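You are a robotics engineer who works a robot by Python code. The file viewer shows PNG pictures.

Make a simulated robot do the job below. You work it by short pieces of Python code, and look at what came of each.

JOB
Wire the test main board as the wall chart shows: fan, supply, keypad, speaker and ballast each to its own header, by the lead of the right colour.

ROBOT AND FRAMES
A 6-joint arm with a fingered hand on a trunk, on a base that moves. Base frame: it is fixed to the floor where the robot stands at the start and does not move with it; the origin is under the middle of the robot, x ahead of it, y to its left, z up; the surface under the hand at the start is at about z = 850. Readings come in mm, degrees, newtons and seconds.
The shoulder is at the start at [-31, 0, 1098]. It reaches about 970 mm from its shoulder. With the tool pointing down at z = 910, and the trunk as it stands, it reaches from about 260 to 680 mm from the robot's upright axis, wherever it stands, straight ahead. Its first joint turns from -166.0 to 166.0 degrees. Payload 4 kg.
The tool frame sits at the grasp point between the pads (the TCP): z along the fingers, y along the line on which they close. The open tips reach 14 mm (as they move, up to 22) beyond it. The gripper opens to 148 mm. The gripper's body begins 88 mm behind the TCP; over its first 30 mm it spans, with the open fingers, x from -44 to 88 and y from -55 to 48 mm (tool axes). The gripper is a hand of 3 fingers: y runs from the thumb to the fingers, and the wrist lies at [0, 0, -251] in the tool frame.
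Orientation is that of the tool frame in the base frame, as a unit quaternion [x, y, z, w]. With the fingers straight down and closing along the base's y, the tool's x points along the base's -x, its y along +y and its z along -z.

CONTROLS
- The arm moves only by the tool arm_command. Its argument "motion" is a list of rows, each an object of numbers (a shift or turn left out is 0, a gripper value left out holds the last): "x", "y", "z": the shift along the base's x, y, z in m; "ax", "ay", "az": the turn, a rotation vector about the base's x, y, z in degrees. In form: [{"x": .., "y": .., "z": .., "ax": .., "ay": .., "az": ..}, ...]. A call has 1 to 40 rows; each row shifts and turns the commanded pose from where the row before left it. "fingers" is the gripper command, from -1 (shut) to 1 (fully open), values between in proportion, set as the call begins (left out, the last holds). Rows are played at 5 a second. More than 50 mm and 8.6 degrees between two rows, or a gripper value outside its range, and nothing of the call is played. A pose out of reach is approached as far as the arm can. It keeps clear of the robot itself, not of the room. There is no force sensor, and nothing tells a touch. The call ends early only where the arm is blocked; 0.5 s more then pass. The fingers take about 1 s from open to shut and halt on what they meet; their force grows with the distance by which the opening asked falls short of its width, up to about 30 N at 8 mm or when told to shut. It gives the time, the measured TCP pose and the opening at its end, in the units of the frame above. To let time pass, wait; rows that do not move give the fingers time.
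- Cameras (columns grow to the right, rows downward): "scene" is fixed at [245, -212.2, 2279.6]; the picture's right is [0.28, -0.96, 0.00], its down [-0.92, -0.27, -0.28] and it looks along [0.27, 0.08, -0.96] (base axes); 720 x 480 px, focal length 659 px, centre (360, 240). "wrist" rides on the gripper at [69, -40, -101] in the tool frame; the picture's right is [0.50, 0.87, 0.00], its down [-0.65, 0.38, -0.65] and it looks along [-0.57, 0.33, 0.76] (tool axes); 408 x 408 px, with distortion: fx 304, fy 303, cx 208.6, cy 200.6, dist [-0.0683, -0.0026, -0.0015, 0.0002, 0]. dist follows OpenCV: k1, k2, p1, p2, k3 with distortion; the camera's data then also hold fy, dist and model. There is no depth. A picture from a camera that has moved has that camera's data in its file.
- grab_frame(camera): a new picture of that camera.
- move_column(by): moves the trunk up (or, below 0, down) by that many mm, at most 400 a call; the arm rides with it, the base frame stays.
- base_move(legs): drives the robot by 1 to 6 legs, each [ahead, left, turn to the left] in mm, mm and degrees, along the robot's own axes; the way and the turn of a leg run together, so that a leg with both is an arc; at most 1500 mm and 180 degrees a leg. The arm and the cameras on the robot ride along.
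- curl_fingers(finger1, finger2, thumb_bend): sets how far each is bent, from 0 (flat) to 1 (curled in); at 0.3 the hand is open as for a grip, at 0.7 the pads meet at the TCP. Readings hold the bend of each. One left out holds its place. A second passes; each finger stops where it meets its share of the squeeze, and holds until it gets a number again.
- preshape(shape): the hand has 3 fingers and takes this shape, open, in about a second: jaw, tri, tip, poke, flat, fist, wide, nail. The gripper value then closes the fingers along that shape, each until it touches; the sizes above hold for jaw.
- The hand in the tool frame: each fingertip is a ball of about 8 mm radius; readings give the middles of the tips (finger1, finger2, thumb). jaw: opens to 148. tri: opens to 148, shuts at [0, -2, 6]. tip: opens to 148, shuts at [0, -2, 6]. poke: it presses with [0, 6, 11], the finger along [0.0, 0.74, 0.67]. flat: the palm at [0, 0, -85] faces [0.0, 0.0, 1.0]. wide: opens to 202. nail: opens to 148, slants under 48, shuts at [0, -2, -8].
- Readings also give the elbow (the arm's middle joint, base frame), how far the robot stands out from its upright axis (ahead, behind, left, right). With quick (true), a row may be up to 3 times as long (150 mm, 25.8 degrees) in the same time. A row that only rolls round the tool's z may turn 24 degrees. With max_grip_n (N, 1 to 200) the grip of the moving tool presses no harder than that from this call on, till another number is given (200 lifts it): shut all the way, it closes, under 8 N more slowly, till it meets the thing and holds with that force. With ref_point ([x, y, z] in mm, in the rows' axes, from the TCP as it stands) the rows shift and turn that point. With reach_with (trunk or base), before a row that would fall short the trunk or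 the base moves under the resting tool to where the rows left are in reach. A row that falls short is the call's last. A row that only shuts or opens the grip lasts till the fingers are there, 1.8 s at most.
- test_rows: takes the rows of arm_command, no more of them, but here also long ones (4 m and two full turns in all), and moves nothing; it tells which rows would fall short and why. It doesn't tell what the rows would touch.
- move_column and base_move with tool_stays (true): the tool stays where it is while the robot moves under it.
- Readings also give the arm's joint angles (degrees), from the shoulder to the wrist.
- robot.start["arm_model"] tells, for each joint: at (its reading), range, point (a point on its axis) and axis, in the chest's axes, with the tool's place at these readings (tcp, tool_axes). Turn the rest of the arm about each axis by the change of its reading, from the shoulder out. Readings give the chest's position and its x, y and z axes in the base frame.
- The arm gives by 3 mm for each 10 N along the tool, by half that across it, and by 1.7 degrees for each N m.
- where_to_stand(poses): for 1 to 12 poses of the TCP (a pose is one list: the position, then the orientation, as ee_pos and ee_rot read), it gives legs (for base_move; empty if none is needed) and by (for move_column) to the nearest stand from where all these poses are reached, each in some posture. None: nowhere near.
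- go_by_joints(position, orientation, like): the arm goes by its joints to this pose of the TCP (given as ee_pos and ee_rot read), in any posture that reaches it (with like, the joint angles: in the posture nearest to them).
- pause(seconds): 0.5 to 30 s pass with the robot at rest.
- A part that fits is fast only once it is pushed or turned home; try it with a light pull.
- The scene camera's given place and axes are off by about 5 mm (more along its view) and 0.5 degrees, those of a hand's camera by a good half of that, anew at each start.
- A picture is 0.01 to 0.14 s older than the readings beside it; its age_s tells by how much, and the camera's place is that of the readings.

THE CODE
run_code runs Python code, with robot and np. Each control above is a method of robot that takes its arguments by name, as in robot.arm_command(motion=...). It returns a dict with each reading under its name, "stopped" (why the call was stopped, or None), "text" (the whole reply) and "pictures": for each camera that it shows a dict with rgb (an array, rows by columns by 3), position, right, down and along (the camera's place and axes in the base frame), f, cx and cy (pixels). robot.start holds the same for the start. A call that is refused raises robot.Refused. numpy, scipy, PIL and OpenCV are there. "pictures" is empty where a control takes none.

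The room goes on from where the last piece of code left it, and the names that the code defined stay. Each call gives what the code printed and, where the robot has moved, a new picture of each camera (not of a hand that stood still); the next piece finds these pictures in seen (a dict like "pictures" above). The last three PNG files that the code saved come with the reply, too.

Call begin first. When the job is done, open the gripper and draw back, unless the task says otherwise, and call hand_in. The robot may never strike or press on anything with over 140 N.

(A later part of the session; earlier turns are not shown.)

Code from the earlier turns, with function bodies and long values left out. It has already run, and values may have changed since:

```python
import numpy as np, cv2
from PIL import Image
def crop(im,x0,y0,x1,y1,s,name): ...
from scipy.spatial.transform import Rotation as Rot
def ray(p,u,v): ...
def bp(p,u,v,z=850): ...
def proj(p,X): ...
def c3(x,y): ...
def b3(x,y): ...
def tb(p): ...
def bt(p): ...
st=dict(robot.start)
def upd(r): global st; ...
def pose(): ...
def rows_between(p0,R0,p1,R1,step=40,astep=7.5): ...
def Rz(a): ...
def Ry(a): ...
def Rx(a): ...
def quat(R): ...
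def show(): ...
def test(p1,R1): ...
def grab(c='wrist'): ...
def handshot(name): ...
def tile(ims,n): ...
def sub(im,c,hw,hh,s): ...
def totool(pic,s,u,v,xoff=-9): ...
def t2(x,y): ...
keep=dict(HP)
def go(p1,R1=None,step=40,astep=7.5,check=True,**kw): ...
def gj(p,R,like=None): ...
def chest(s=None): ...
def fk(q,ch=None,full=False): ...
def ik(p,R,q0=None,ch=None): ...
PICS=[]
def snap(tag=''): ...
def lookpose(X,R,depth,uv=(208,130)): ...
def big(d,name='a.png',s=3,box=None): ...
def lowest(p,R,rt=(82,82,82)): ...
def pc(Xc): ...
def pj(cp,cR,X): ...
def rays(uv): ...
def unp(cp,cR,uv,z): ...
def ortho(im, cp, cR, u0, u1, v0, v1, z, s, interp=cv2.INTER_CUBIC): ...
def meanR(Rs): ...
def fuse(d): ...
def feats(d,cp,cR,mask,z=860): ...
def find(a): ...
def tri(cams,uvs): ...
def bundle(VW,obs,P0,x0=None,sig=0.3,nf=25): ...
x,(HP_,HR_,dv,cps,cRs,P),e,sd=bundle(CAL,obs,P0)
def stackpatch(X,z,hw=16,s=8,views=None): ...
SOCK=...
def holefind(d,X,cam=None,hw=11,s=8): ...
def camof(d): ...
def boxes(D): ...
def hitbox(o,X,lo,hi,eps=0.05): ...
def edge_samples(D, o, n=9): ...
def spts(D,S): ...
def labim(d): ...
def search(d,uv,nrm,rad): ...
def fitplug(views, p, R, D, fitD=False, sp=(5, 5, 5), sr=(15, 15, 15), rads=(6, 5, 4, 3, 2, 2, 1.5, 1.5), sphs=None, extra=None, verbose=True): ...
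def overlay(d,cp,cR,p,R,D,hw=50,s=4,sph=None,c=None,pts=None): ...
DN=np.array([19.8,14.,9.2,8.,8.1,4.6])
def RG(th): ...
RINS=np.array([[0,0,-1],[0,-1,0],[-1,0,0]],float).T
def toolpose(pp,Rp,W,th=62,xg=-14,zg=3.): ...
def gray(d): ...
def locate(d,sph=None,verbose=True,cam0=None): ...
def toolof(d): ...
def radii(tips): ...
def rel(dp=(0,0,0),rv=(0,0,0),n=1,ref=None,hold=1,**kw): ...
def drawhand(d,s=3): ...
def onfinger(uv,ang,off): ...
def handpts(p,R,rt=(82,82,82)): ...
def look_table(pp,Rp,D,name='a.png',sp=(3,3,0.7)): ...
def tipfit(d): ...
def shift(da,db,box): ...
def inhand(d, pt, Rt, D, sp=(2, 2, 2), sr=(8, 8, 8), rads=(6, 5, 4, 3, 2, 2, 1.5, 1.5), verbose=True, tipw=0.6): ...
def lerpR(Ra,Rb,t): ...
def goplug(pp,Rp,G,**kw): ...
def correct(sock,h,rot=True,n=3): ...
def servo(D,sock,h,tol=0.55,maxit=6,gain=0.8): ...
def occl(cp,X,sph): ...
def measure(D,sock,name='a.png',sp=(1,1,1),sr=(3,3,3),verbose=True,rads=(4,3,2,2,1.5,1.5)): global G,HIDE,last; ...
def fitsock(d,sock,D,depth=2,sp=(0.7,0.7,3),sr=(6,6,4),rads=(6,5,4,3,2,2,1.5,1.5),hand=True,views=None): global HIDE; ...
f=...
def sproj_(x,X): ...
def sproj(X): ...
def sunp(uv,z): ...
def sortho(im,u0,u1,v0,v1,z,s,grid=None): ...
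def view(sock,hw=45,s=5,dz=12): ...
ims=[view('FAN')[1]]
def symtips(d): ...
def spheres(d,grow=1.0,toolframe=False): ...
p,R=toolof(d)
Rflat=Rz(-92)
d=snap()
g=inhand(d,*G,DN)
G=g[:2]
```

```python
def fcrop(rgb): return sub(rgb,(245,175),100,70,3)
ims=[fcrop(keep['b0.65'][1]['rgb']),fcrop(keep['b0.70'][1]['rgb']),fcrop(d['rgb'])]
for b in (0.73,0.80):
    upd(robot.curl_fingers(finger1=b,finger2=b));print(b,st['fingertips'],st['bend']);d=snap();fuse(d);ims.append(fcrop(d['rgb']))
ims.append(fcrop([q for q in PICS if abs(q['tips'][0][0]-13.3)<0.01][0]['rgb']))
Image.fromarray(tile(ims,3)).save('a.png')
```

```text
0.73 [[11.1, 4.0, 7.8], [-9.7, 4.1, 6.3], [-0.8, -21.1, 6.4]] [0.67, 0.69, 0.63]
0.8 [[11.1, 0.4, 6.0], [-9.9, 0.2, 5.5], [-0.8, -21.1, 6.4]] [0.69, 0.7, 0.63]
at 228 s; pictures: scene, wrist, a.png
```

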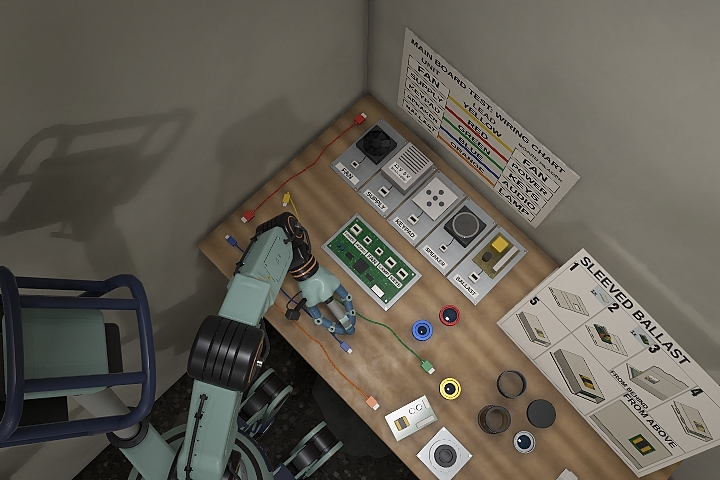

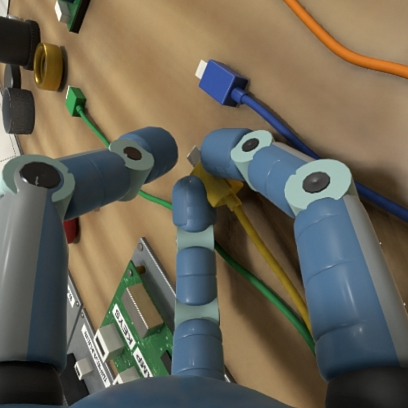

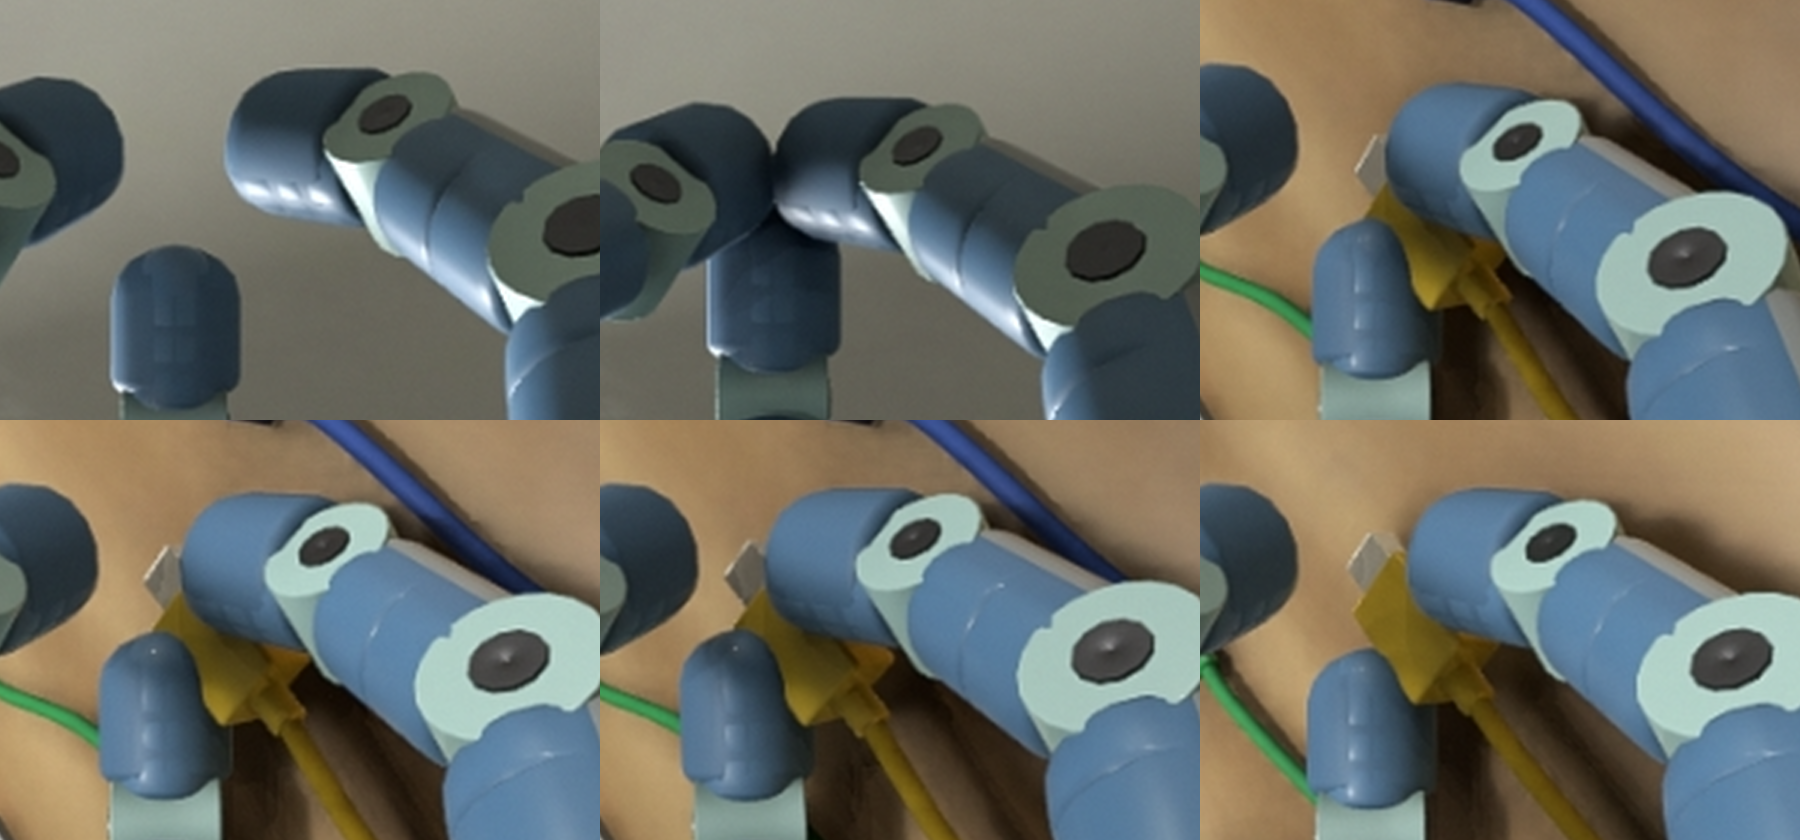

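```python
upd(robot.curl_fingers(finger1=0.69,finger2=0.69));print(st['fingertips'])
d=snap();fuse(d);z=tipfit(d)[:2,2].mean();print(z)
rel([0,0,860.3-z],n=3)
upd(robot.curl_fingers(finger1=0.63,finger2=0.63));print(st['fingertips'])
d,f=look_table(np.array([447,100,854.8]),Rflat,DN,'a.png')
```

```text
[[15.8, -7.9, 4.4], [-4.8, 2.1, 5.1], [-0.8, -21.1, 6.4]]
866.221509376629
[[22.6, 1.6, 5.8], [-15.4, 10.8, 5.9], [-0.8, -21.1, 6.4]]
fit: n 9 score 5.1 med 0.22 sd [0.51, 0.59, 0.67, 0.98, 0.98, 1.48]
plug [448.3  99.1 854.9] [-91.  -0.  -0.]
tips in plug frame [[-14.0, -21.4, 2.7], [-9.4, 14.2, 5.3], [7.0, -4.5, 29.3]] tip z [857.6 860.1 884.2]
at 232 s; pictures: scene, wrist, a.png
```

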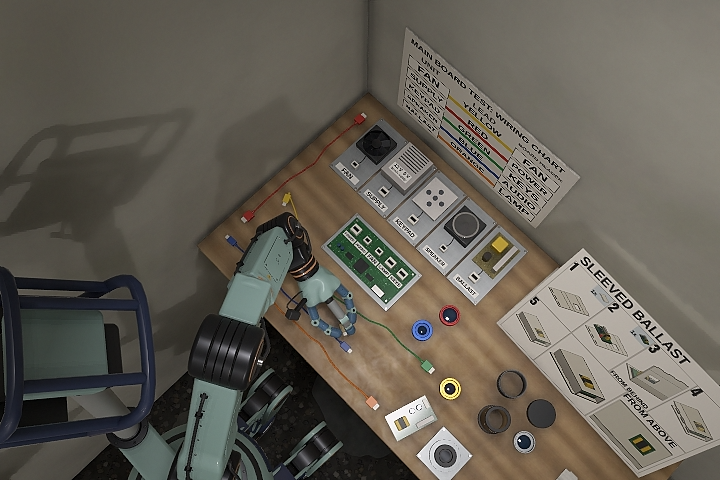

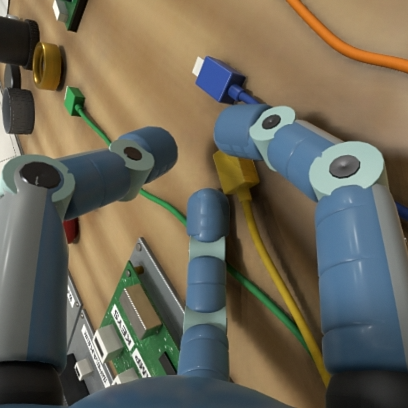

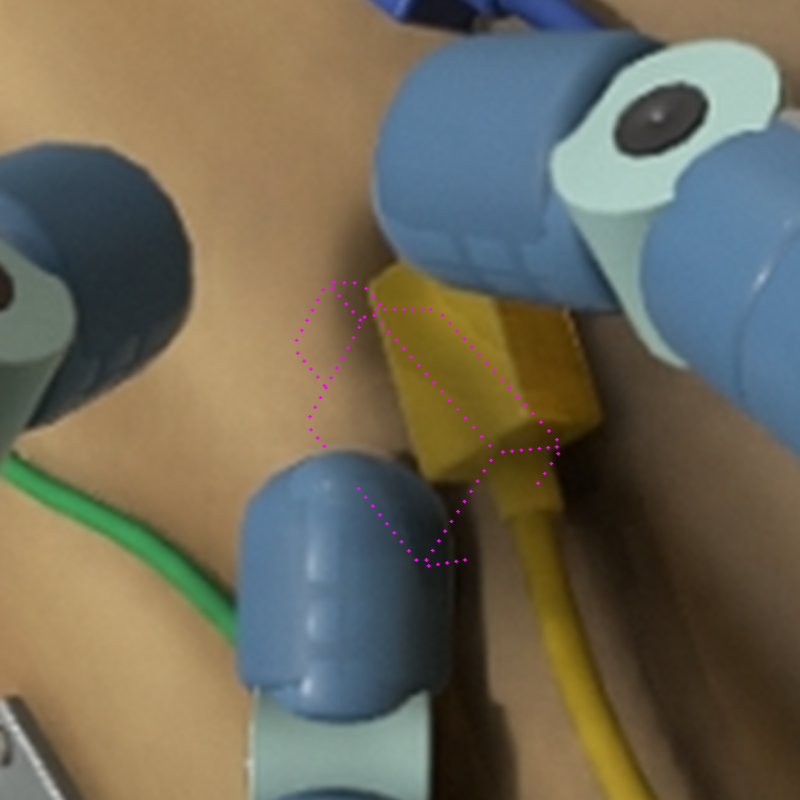

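```python
rel([0,0,30],n=4);print(st['fingertips'],st['bend'])
upd(robot.pause(seconds=1));print(st['fingertips'],st['bend'])
upd(robot.arm_command(motion=[{}]*4,fingers=-0.64));print(st['gripper_width'],st['fingertips'],st['bend'],st['shape'])
d=snap();fuse(d);big(d,'a.png',2.5)
```

```text
[[18.0, 10.5, 6.8], [-18.2, 10.2, 6.6], [-0.8, -21.1, 6.4]] [0.63, 0.63, 0.63]
[[18.0, 10.5, 6.8], [-18.2, 10.2, 6.6], [-0.8, -21.1, 6.4]] [0.63, 0.63, 0.63]
25.3 [[18.0, 10.5, 6.8], [-18.2, 10.2, 6.6], [-0.8, -21.1, 6.4]] [0.63, 0.63, 0.63] jaw
at 235 s; pictures: scene, wrist, a.png
```

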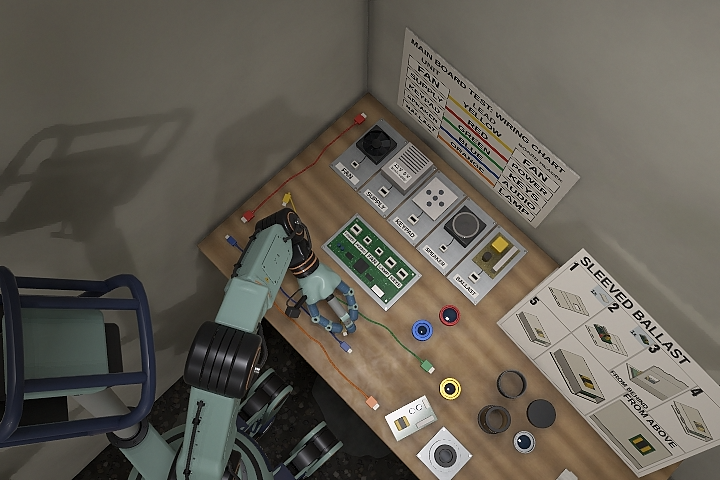

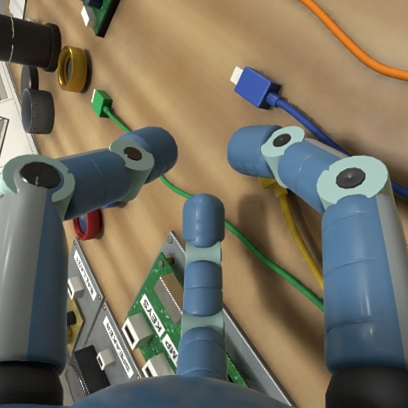

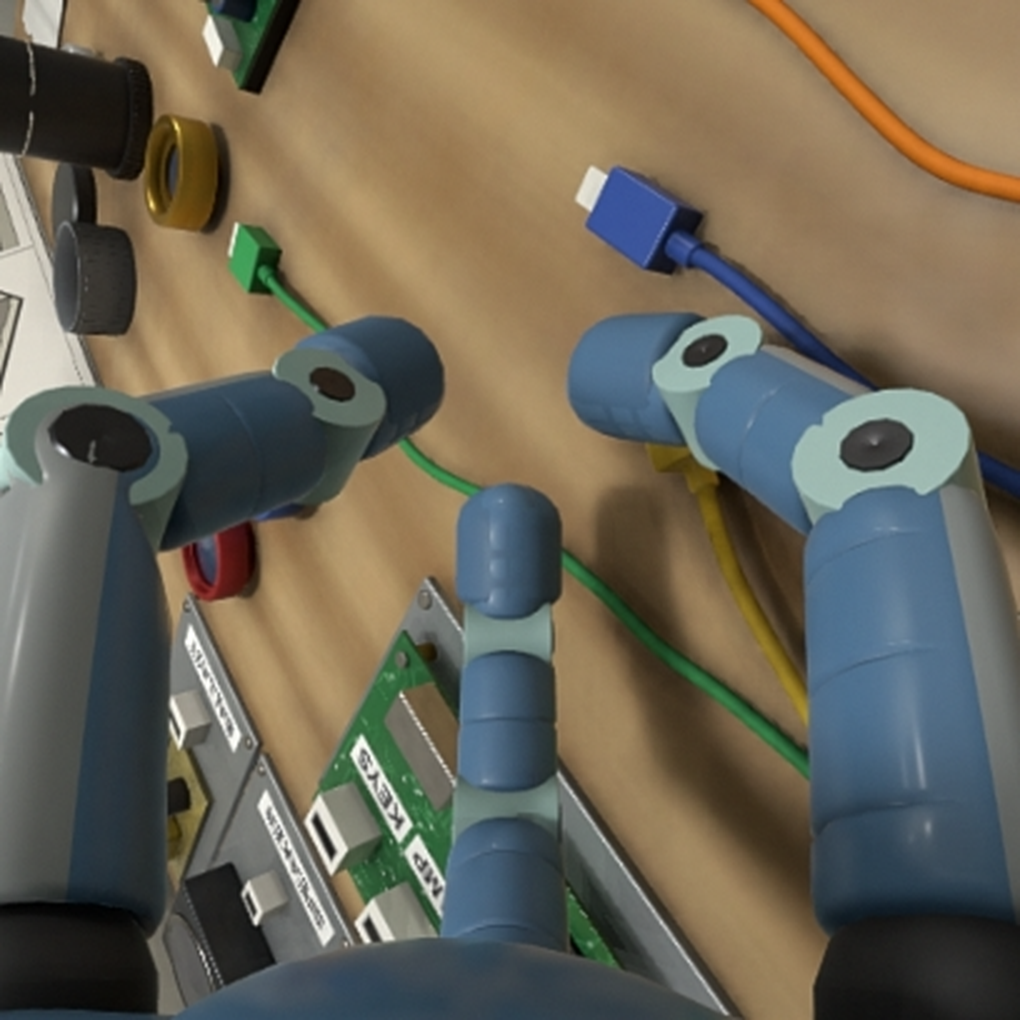

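```python
def scene(name='s.png',box=(330,890,-150,490),z=855,s=1.8,grid=50):
    global SC
    SC=grab('scene')['rgb'];Image.fromarray(sortho(SC,*box,z,s,grid)).save(name)
def findplug(ds,p0,yaw,D,dr=3,dy=10,z=854.8):
    best=None;vs=[(d,*camof(d)) for d in ds];sph=[spheres(d,0.7) for d in ds]
    for du,dv_,da in [(0,0,0)]+[(a,b,c) for a,b in ((dr,0),(-dr,0),(0,dr),(0,-dr)) for c in (-dy,dy)]:
        try: f=fitplug(vs,[p0[0]+du,p0[1]+dv_,z],Rz(yaw+da),D,sp=(5,5,0.7),sr=(2,2,15),sphs=sph,rads=(8,6,5,4,3,2,1.5),verbose=False)
        except Exception as e: continue
        if best is None or f[3]>best[3]: best=f
    e=Rot.from_matrix(best[1]).as_euler('ZYX',degrees=True);print('found',best[0],e,'score',round(best[3]))
    return best
rel([0,0,30],n=3)
p,R=pose();Rl=Rz(-92)@RG(40)
go(lookpose([446,105,855],Rl,165,(205,110)),Rl);show();print(lowest(*pose(),(21,21,21)))
d=snap();fuse(d)
o,_=ortho(d['rgb'],*camof(d),405,485,60,160,859,8);Image.fromarray(o).save('a.png')
scene('b.png')
```

```text
pos [456.4 143.9 893.7] x [-0.999, 0.032, -0.003] y [0.026, 0.763, -0.646] z [-0.018, -0.646, -0.763] w 25.5 bend [0.63, 0.63, 0.63]
  q [-30.2, 11.6, 0.0, 106.0, -40.0, 79.9, -39.7] out [444.0, 317.0, 357.0, 260.0] elbow [ 217.2  145.9 1269.6]
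(np.float64(874.280531406456), np.float64(371.0252575572381), np.float64(526.0030797706709))
at 237 s; pictures: scene, wrist, a.png, b.png
```

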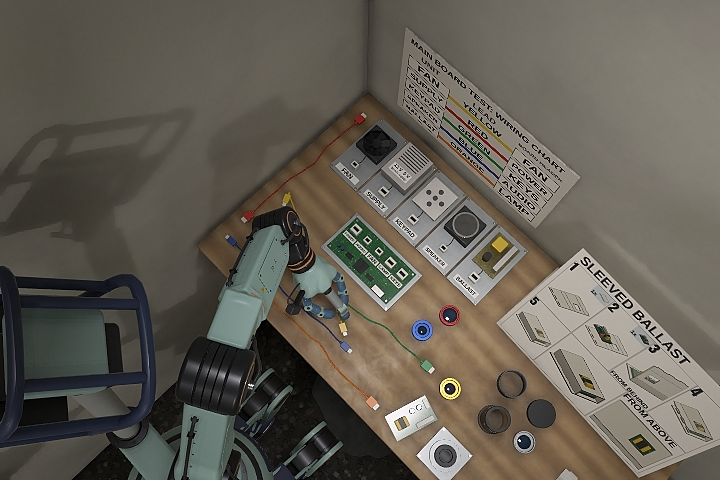

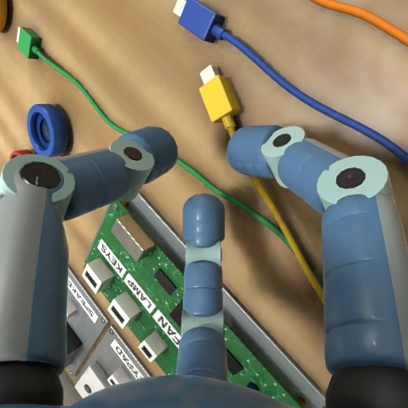

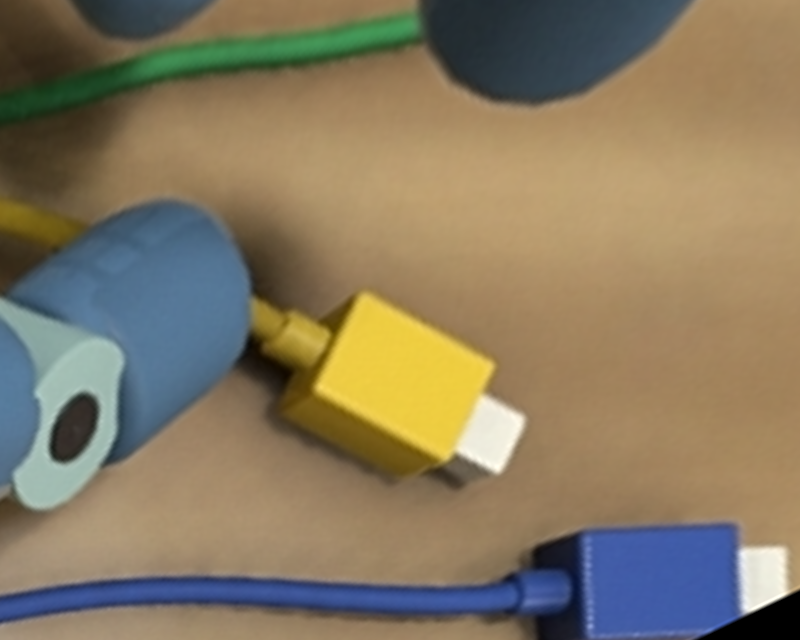

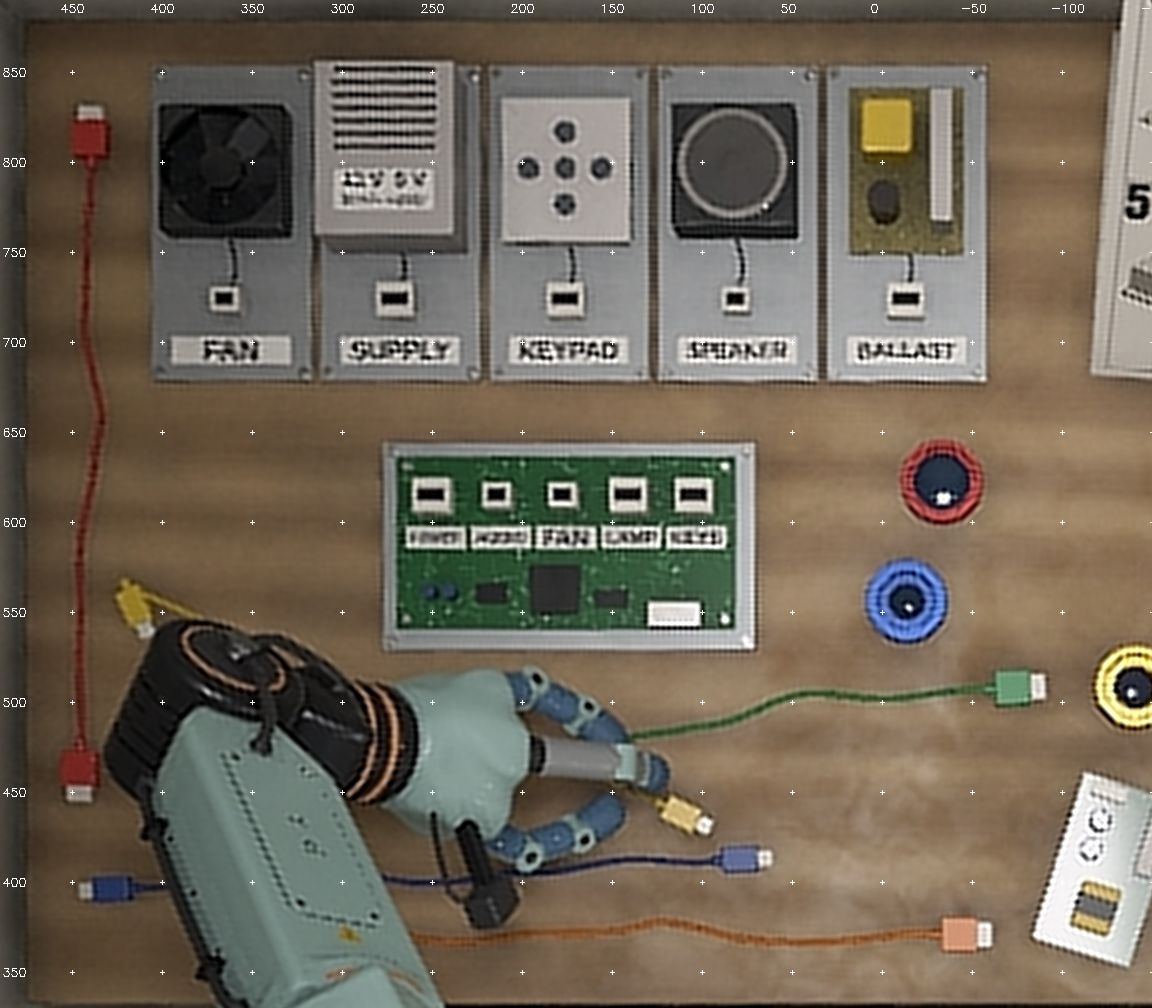

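```python
f=findplug([d],[433,101],-120,DN)
def yawof(R): return np.degrees(np.arctan2(R[1,0],R[0,0]))
def approach(f,D,xg=-15.5,th=54,up=14):
    W=19 if D[1]>16 else 14
    upd(robot.arm_command(motion=[{}]*3,fingers=-0.64 if W==14 else -0.565));r=np.mean(radii(st['fingertips'])[:2])
    Rp=Rz(yawof(f[1]));pp=np.array([f[0][0],f[0][1],854.8]);R=Rp@RG(th)
    pt=pp+Rp@np.array([xg,0,4.0])-R@np.array([0,r/2,6])
    go(pt+[0,0,up+25],R);go(pt+[0,0,up],R,step=12)
    f=(pp,Rp);ims=[]
    for h in (4.0,0.0):
        d=snap();fuse(d)
        f=fitplug([(d,*camof(d))],f[0],f[1],D,sp=(3,3,0.7),sr=(1,1,4),sphs=[spheres(d,0.7)]);ims.append(overlay(d,*camof(d),f[0],f[1],D,60,4,spheres(d,0)))
        mid=tipfit(d)[:2].mean(0);Rq=Rz(yawof(f[1]));want=f[0]+Rq@np.array([xg,0,0]);want[2]=858.6+h;e=want-mid
        print('plug',f[0],round(yawof(f[1]),1),'tips',((tipfit(d)-f[0])@f[1])[:2].round(1).tolist(),'z',mid[2].round(1),'move',e)
        if f[3]<15 or np.hypot(*e[:2])>6: Image.fromarray(tile(ims,len(ims))).save('a.png');raise RuntimeError('bad fit')
        rel(e*[0.85,0.85,1],n=3,hold=2)
    d=snap();fuse(d)
    f=fitplug([(d,*camof(d))],f[0],f[1],D,sp=(3,3,0.7),sr=(1,1,4),sphs=[spheres(d,0.7)]);ims.append(overlay(d,*camof(d),f[0],f[1],D,60,4,spheres(d,0)))
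    print('plug',f[0],round(yawof(f[1]),1),'tips',((tipfit(d)-f[0])@f[1])[:2].round(1).tolist(),'z',tipfit(d)[:2,2],st['fingertips'])
    Image.fromarray(tile(ims,3)).save('a.png')
    return d,f
d,f=approach(f,DN)
```

```text
found [433.7 100.9 854.1] [-117.3    1.6    0.5] score 66
fit: n 34 score 24.2 med 0.25 sd [0.29, 0.56, 0.66, 0.96, 0.98, 1.24]
plug [432.6 100.9 854.6] -118.1 tips [[-14.5, -17.4, 17.4], [-15.0, 18.7, 17.3]] z 872.0 move [-0.2  1.1 -9.4]
fit: n 56 score 40.6 med 0.24 sd [0.22, 0.52, 0.55, 0.89, 0.93, 0.83]
plug [432.9 100.8 854.3] -117.5 tips [[-14.4, -18.7, 7.4], [-14.5, 17.4, 7.2]] z 861.8 move [ 1.1  0.7 -3.2]
fit: n 59 score 42.6 med 0.26 sd [0.2, 0.52, 0.53, 0.86, 0.89, 0.85]
plug [432.7 100.9 853.8] -117.3 tips [[-15.9, -18.3, 4.0], [-15.9, 17.8, 3.7]] z [858.2 858.1] [[18.0, 10.5, 6.8], [-18.2, 10.2, 6.6], [-0.8, -21.1, 6.4]]
at 242 s; pictures: scene, wrist, a.png
```

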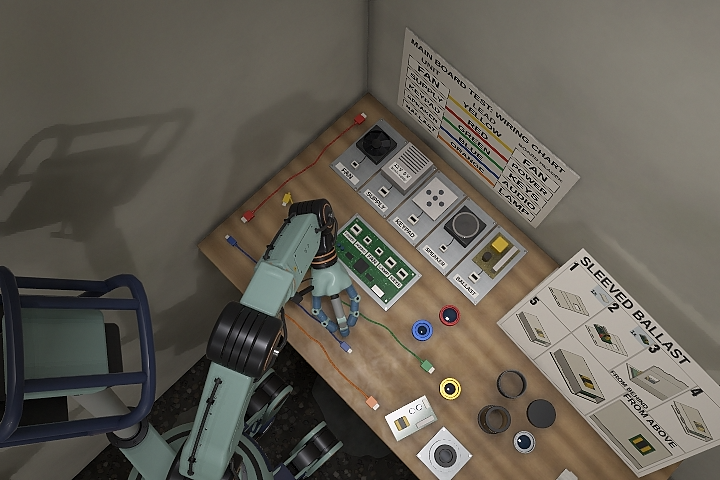

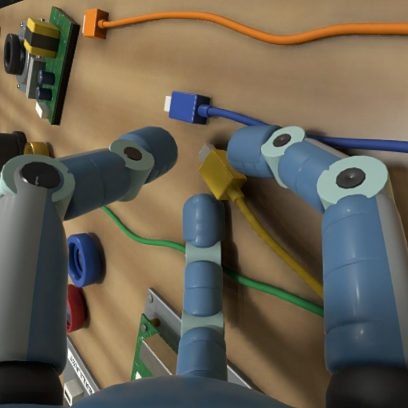

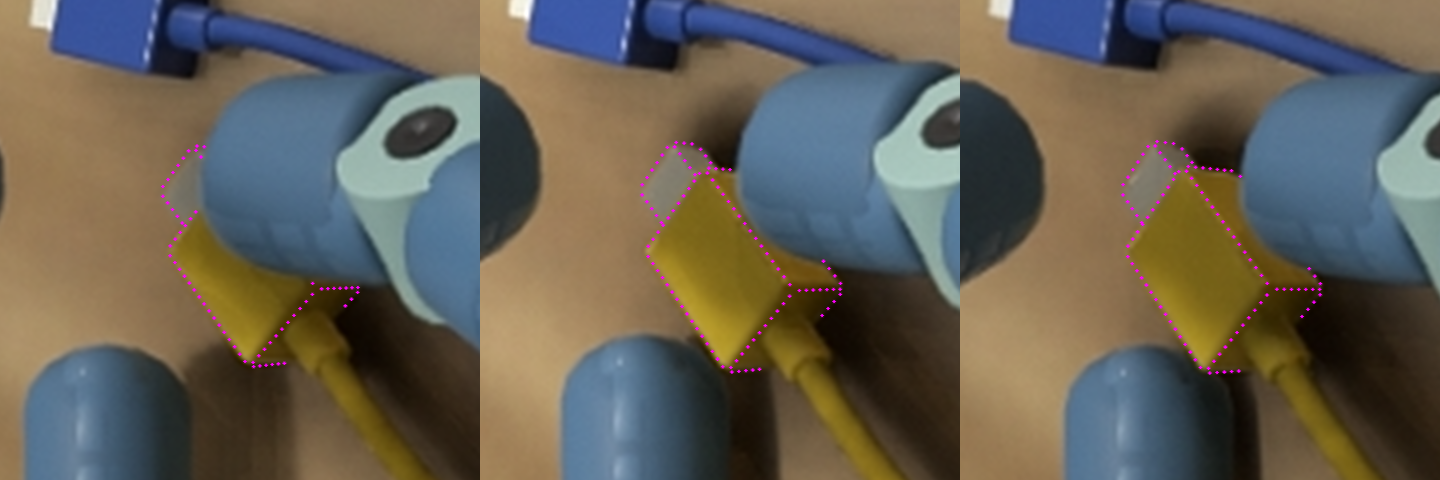

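```python
def ft(tag=''):
    t=np.array(st['fingertips']);print(tag,'tips',st['fingertips'][:2],'sep',round(np.linalg.norm(t[0]-t[1]),1),st['bend'],'z',round(st['ee_pos'][2],1))
ims=[]
def shot(D=None):
    d=snap();fuse(d);ims.append(fcrop(d['rgb']));return d
rel([0,0,-1.5],hold=2);ft('down');shot()
upd(robot.curl_fingers(finger1=0.66,finger2=0.66));ft('.66');shot()
rel([0,0,-1.5],hold=2);ft('down');shot()
upd(robot.curl_fingers(finger1=0.72,finger2=0.72));ft('.72');shot()
rel([0,0,6],n=3,hold=2);ft('up');shot()
upd(robot.curl_fingers(finger1=0.73,finger2=0.73));ft('.73');d=shot()
Image.fromarray(tile(ims,3)).save('a.png')
```

```text
down tips [[18.0, 10.5, 6.8], [-18.2, 10.2, 6.6]] sep 36.2 [0.63, 0.63, 0.63] z 870.0
.66 tips [[13.2, 9.4, 4.1], [-16.1, 9.9, 4.6]] sep 29.3 [0.66, 0.65, 0.63] z 869.7
down tips [[15.2, 2.3, 7.8], [-10.7, 3.7, 8.0]] sep 25.9 [0.66, 0.67, 0.63] z 868.2
.72 tips [[13.2, 4.0, 8.1], [-12.6, 3.9, 7.0]] sep 25.8 [0.66, 0.66, 0.63] z 868.2
up tips [[13.2, 4.0, 8.1], [-12.6, 3.9, 7.0]] sep 25.8 [0.66, 0.66, 0.63] z 873.5
.73 tips [[13.2, 3.4, 7.8], [-11.7, 3.2, 5.5]] sep 25.0 [0.66, 0.68, 0.63] z 873.5
at 249 s; pictures: scene, wrist, a.png
```

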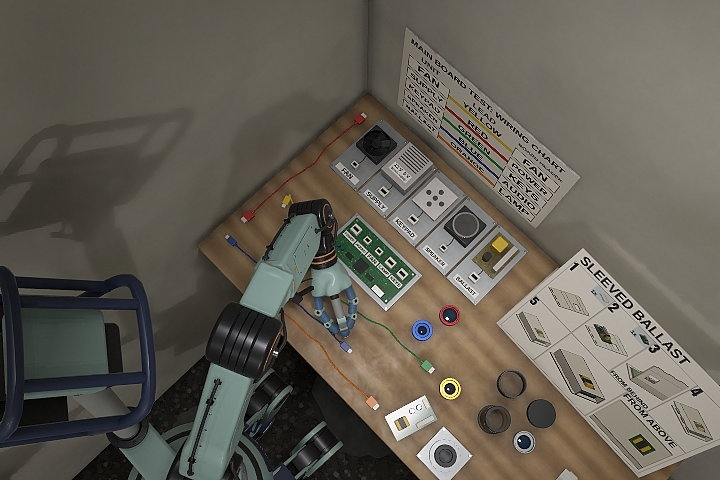

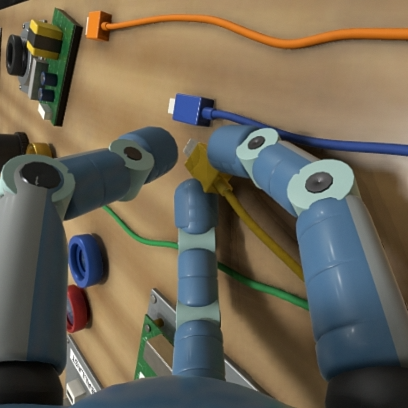

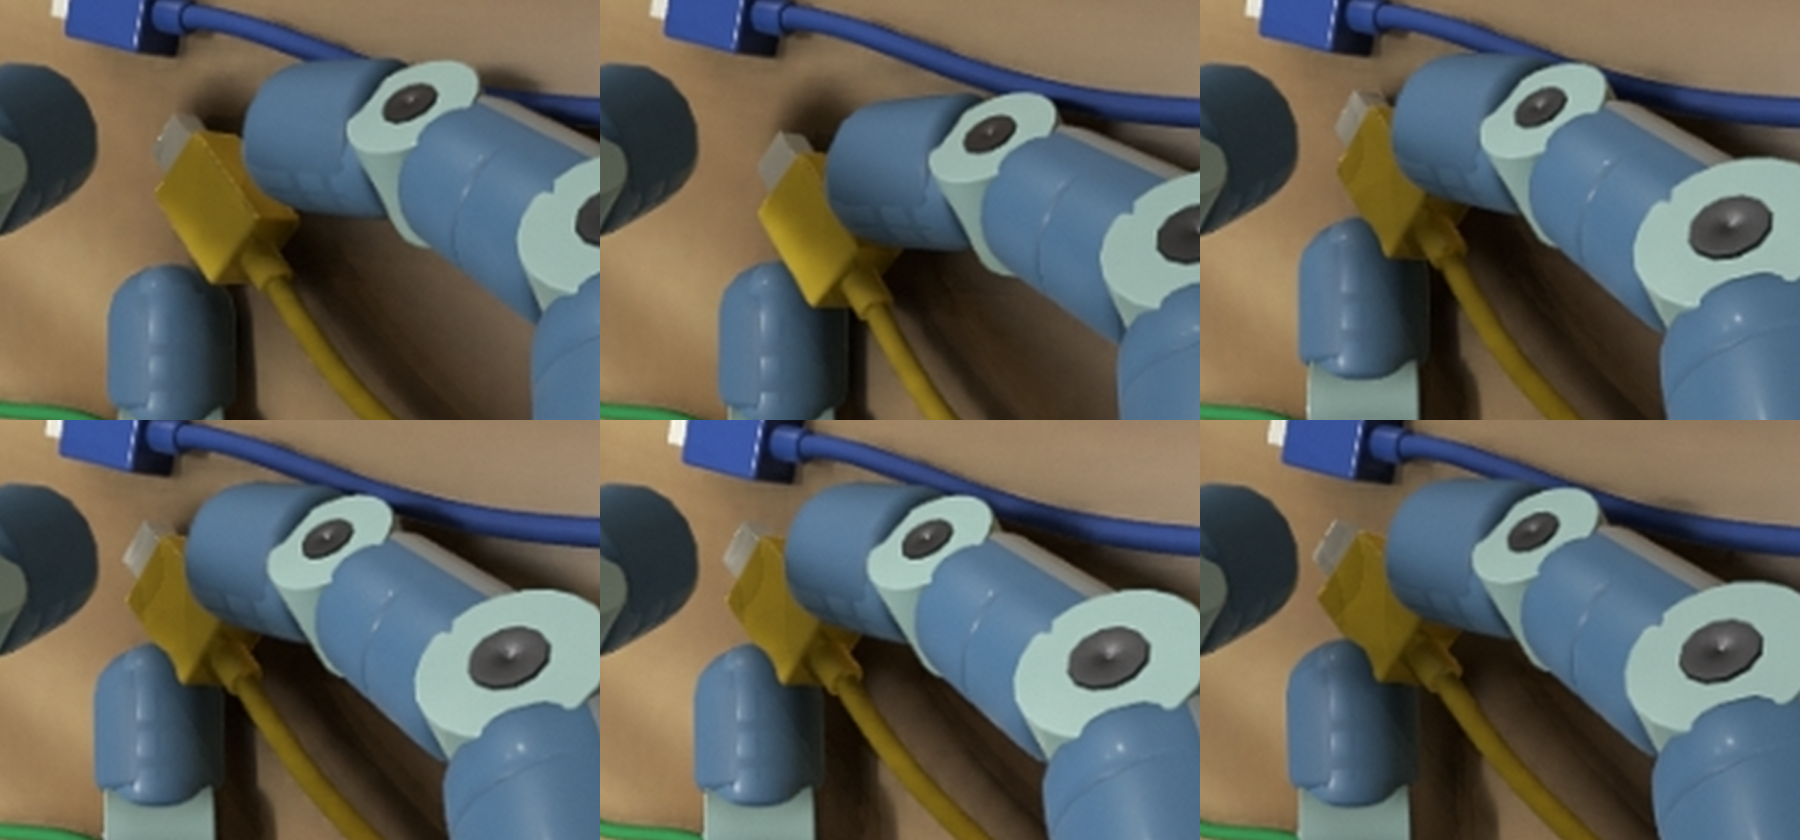

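```python
def symtips(d): return np.array(d['tips'],float)
def spheres(d,grow=1.0,toolframe=False):
    p,R=(np.zeros(3),np.eye(3)) if toolframe else toolof(d)
    tp=symtips(d);rr=[];nom=[]
    for k,ang in enumerate((30,150,270)):
        e=np.array([np.cos(np.radians(ang)),np.sin(np.radians(ang)),0]);rr.append(max(tp[k]@e,8));nom.append(e*rr[-1]+[0,0,6])
    C,r=handpts(np.zeros(3),np.eye(3),rr);C=C[:54].copy();r=r[:54].copy()
    for k in range(3):
        C[18*k:18*k+18]+=np.outer(np.linspace(1,0,18),tp[k]-nom[k])
    r[18:24]=np.maximum(r[18:24],9.3)
    return p+C@R.T,r+grow
def multihand(d,G0,D,n=24,spos=2.5,srot=7,seed=0):
    rng=np.random.default_rng(seed);best=None
    for i in range(n):
        p=G0[0]+(rng.normal(size=3)*spos if i else 0);R=Rot.from_rotvec(rng.normal(size=3)*srot*(i>0),degrees=True).as_matrix()@G0[1]
        try: g=inhand(d,p,R,D,sp=(3,3,3),sr=(10,10,10),verbose=False)
        except Exception: continue
        if best is None or g[3]>best[3]: best=g
    return inhand(d,best[0],best[1],D,sp=(3,3,3),sr=(10,10,10),rads=(2,1.5,1.5))
def nomG(d,xg=-15,zg=4.5,th=54):
    Rg=RG(th).T;mid=symtips(d)[:2].mean(0);return mid-Rg@np.array([xg,0,zg]),Rg
g=multihand(d,nomG(d),DN);G=g[:2]
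Image.fromarray(np.hstack([overlay(d,HP_,HR_,g[0],g[1],DN,50,6,spheres(d,0,True)),sub(d['rgb'],pj(HP_,HR_,g[0]-g[1][:,0]*5),50,50,6)])).save('a.png')
```

```text
fit: n 34 score 26.4 med 0.21 sd [0.61, 0.27, 0.99, 1.18, 1.63, 2.1]
in hand: tips [[-17.3, -12.6, 5.0], [-16.3, 12.3, 3.8], [-3.6, 2.0, 24.8]] theta 57.3 x_t [-0.115, -0.988, 0.102]
at 249 s; pictures: a.png
```

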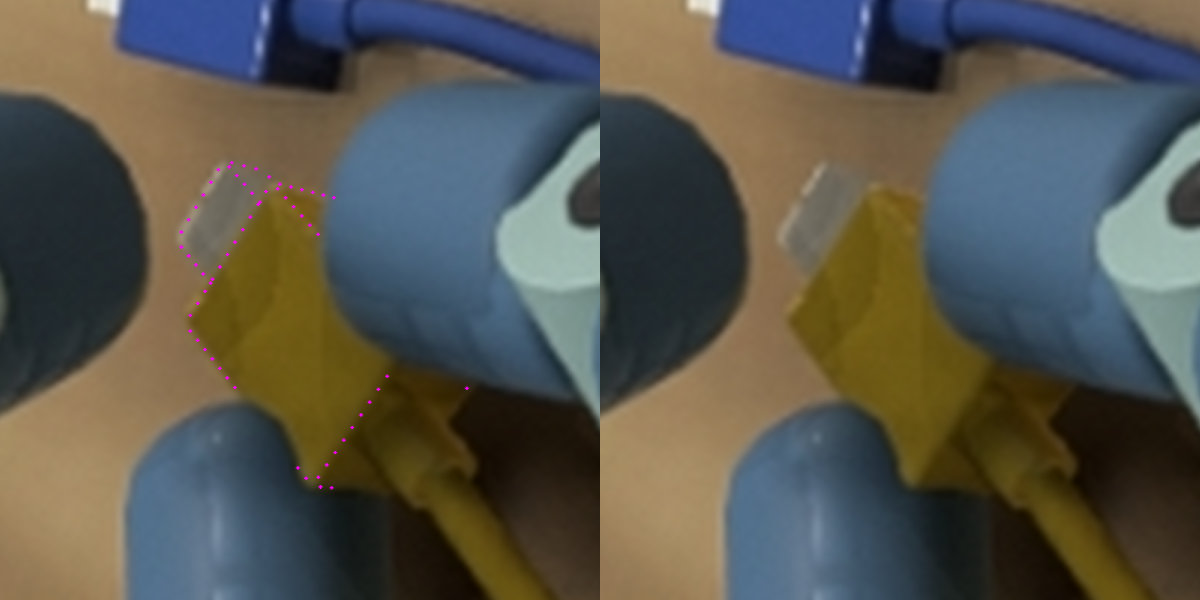

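```python
def carry(sock,D,via,h=14):
    global G
    p,R=pose();P0_=p+R@G[0];R0_=R@G[1]
    for t,pos in via:
        goplug(pos,lerpR(R0_,RINS,t),G,step=12,astep=4)
    d=snap();fuse(d);g=multihand(d,G,D,10,1.5,5);G=g[:2];ft()
    goplug(SOCK[sock]+[0,0,8+h],RINS,G,step=12,astep=4)
    measure(D,sock,sp=(2,2,2),sr=(6,6,6));print(st['joint angles'])
carry('FAN',DN,[(0,[440,105,885]),(0.33,[480,120,910]),(0.66,[530,140,920]),(1,[590,170,920])])
def scenecheck(sock,D,pp=None,Rp=None,name='b.png'):
    global SC
    SC=np.mean([grab('scene')['rgb'] for i in range(2)],0).astype(np.uint8)
    pp=last['pp'] if pp is None else pp;Rp=last['Rp'] if Rp is None else Rp
    c=pp-Rp[:,0]*20;X=SOCK[sock];o=sortho(SC,X[0]-30,X[0]+30,X[1]-30,X[1]+30,c[2],10)
    q=np.array([c+Rp[:,1]*a*D[1]/2+Rp[:,2]*b*D[2]/2 for a,b in ((1,1),(1,-1),(-1,-1),(-1,1))])
    cv2.polylines(o,[np.c_[(X[1]+30-q[:,1])*10,(X[0]+30-q[:,0])*10].astype(np.int32)],True,(255,0,255),1)
    if name: Image.fromarray(o).save(name)
    return o
scenecheck('FAN',DN);
```

```text
fit: n 43 score 33.3 med 0.16 sd [0.61, 0.27, 1.05, 0.94, 1.29, 1.77]
in hand: tips [[-16.7, -11.7, 3.9], [-14.2, 11.3, 2.4], [-3.2, 3.5, 23.5]] theta 58.8 x_t [-0.13, -0.982, 0.136]
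 tips [[13.2, 3.4, 7.8], [-9.9, 2.2, 6.5]] sep 23.2 [0.66, 0.68, 0.63] z 942.5
locate: n 151 in 141 med 0.1 corr [-0.42, 0.89, 0.53, -0.02, -0.07, 0.04] sd [0.04, 0.04, 0.08]
fit: n 43 score 29.9 med 0.31 sd [0.57, 0.25, 0.96, 0.97, 1.36, 1.82]
in hand: tips [[-16.8, -11.7, 4.0], [-14.2, 11.3, 2.5], [-3.1, 3.5, 23.5]] theta 58.4 x_t [-0.129, -0.982, 0.139]
nose-socket [0.3, -0.07, 12.84] turn [0.3, -0.3, 0.3] score 30 nloc 141 tool [602.1, 170.8, 917.8] G [-1.0, -2.7, 21.7]
[-6.1, 1.7, 0.0, 110.4, 14.5, 24.1, -11.6]
at 258 s; pictures: scene, wrist, a.png, b.png
```

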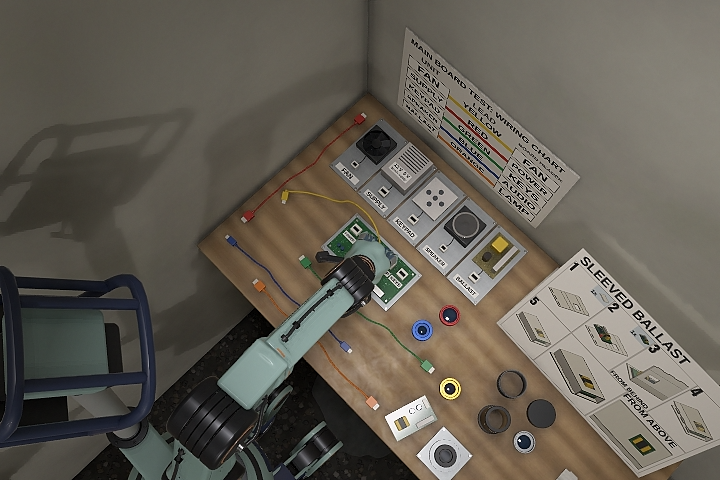

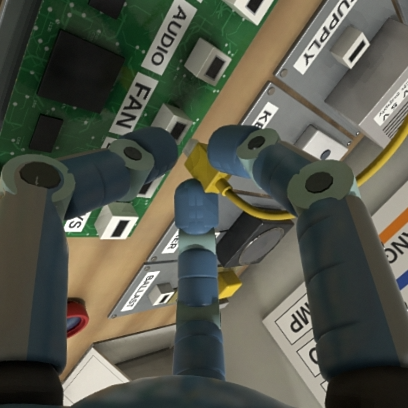

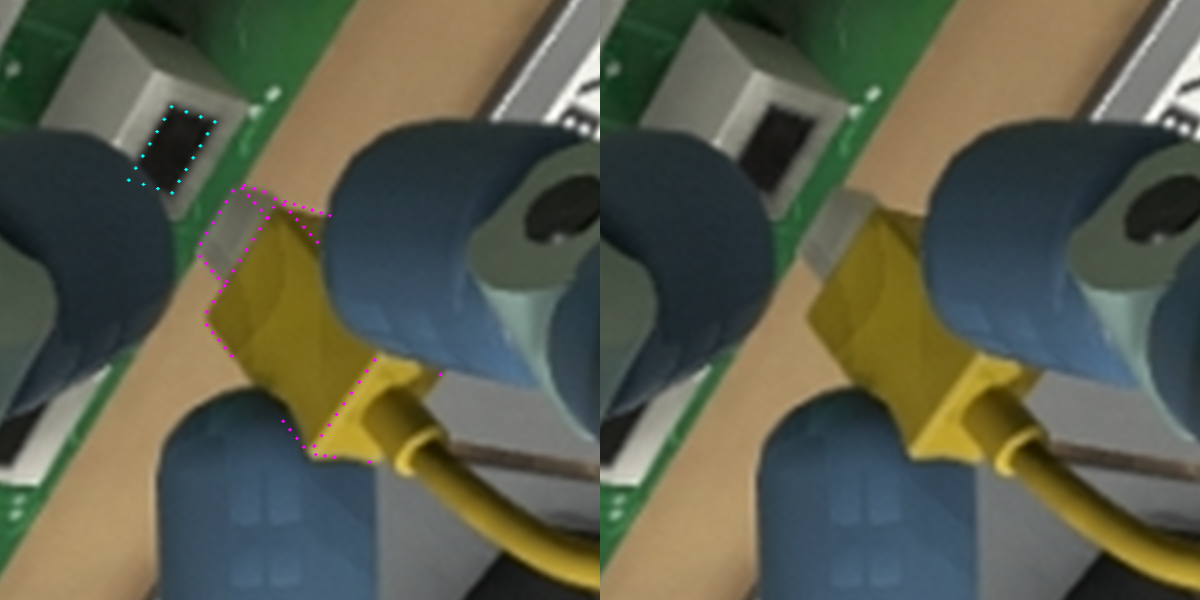

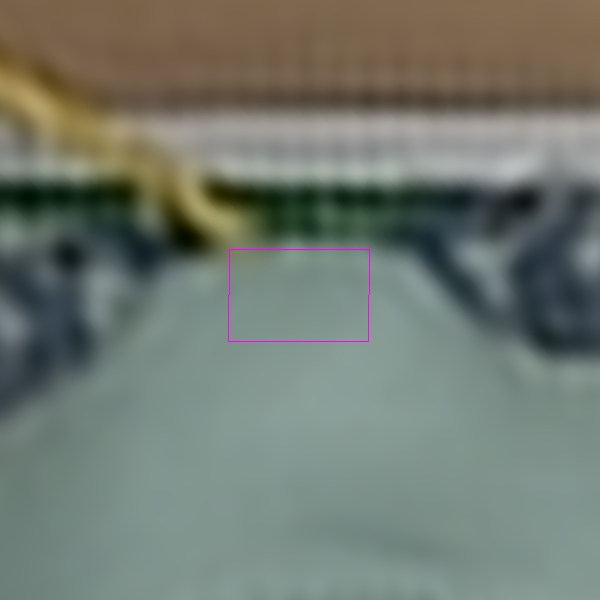

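```python
print(servo(DN,'FAN',5,0.9));print(servo(DN,'FAN',2.0))
def push(D,sock,steps,name='a.png'):
    ims=[last['raw']]
    for dp in steps:
        if np.isscalar(dp): dp=[0,0,-dp]
        rel(dp,n=2,hold=2);measure(D,sock,None,verbose=False);ims.append(last['raw']);ft('   ')
    Image.fromarray(tile(ims,min(3,len(ims)))).save(name)
push(DN,'FAN',[2,1.5,1.5])
```

```text
nose-socket [-0.14, -0.6, 4.92] turn [0.4, -0.4, 0.3] score 29 nloc 142 tool [601.7, 170.4, 909.8] G [-1.0, -2.7, 21.7]
True
nose-socket [0.48, 0.08, 1.81] turn [0.4, -0.5, 0.4] score 29 nloc 130 tool [602.3, 171.1, 906.7] G [-1.1, -2.8, 21.7]
True
nose-socket [0.79, -0.1, 0.22] turn [0.9, 0.4, 1.1] score 24 nloc 130 tool [602.4, 171.0, 905.0] G [-1.1, -2.6, 21.7]
    tips [[13.2, 3.4, 7.8], [-9.9, 2.2, 6.5]] sep 23.2 [0.66, 0.68, 0.63] z 905.4
nose-socket [1.68, 0.01, -0.55] turn [0.3, 2.3, 0.9] score 24 nloc 130 tool [602.5, 171.0, 904.1] G [-1.2, -2.1, 21.8]
    tips [[13.2, 3.4, 7.8], [-10.5, 2.4, 6.3]] sep 23.8 [0.66, 0.68, 0.63] z 905.4
nose-socket [1.71, 0.01, -1.3] turn [1.0, 2.5, 1.4] score 24 nloc 130 tool [602.4, 171.0, 903.1] G [-1.0, -1.9, 21.6]
    tips [[14.5, 2.9, 7.6], [-10.5, 2.4, 6.3]] sep 25.0 [0.66, 0.69, 0.63] z 903.8
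at 262 s; pictures: scene, wrist, a.png
```

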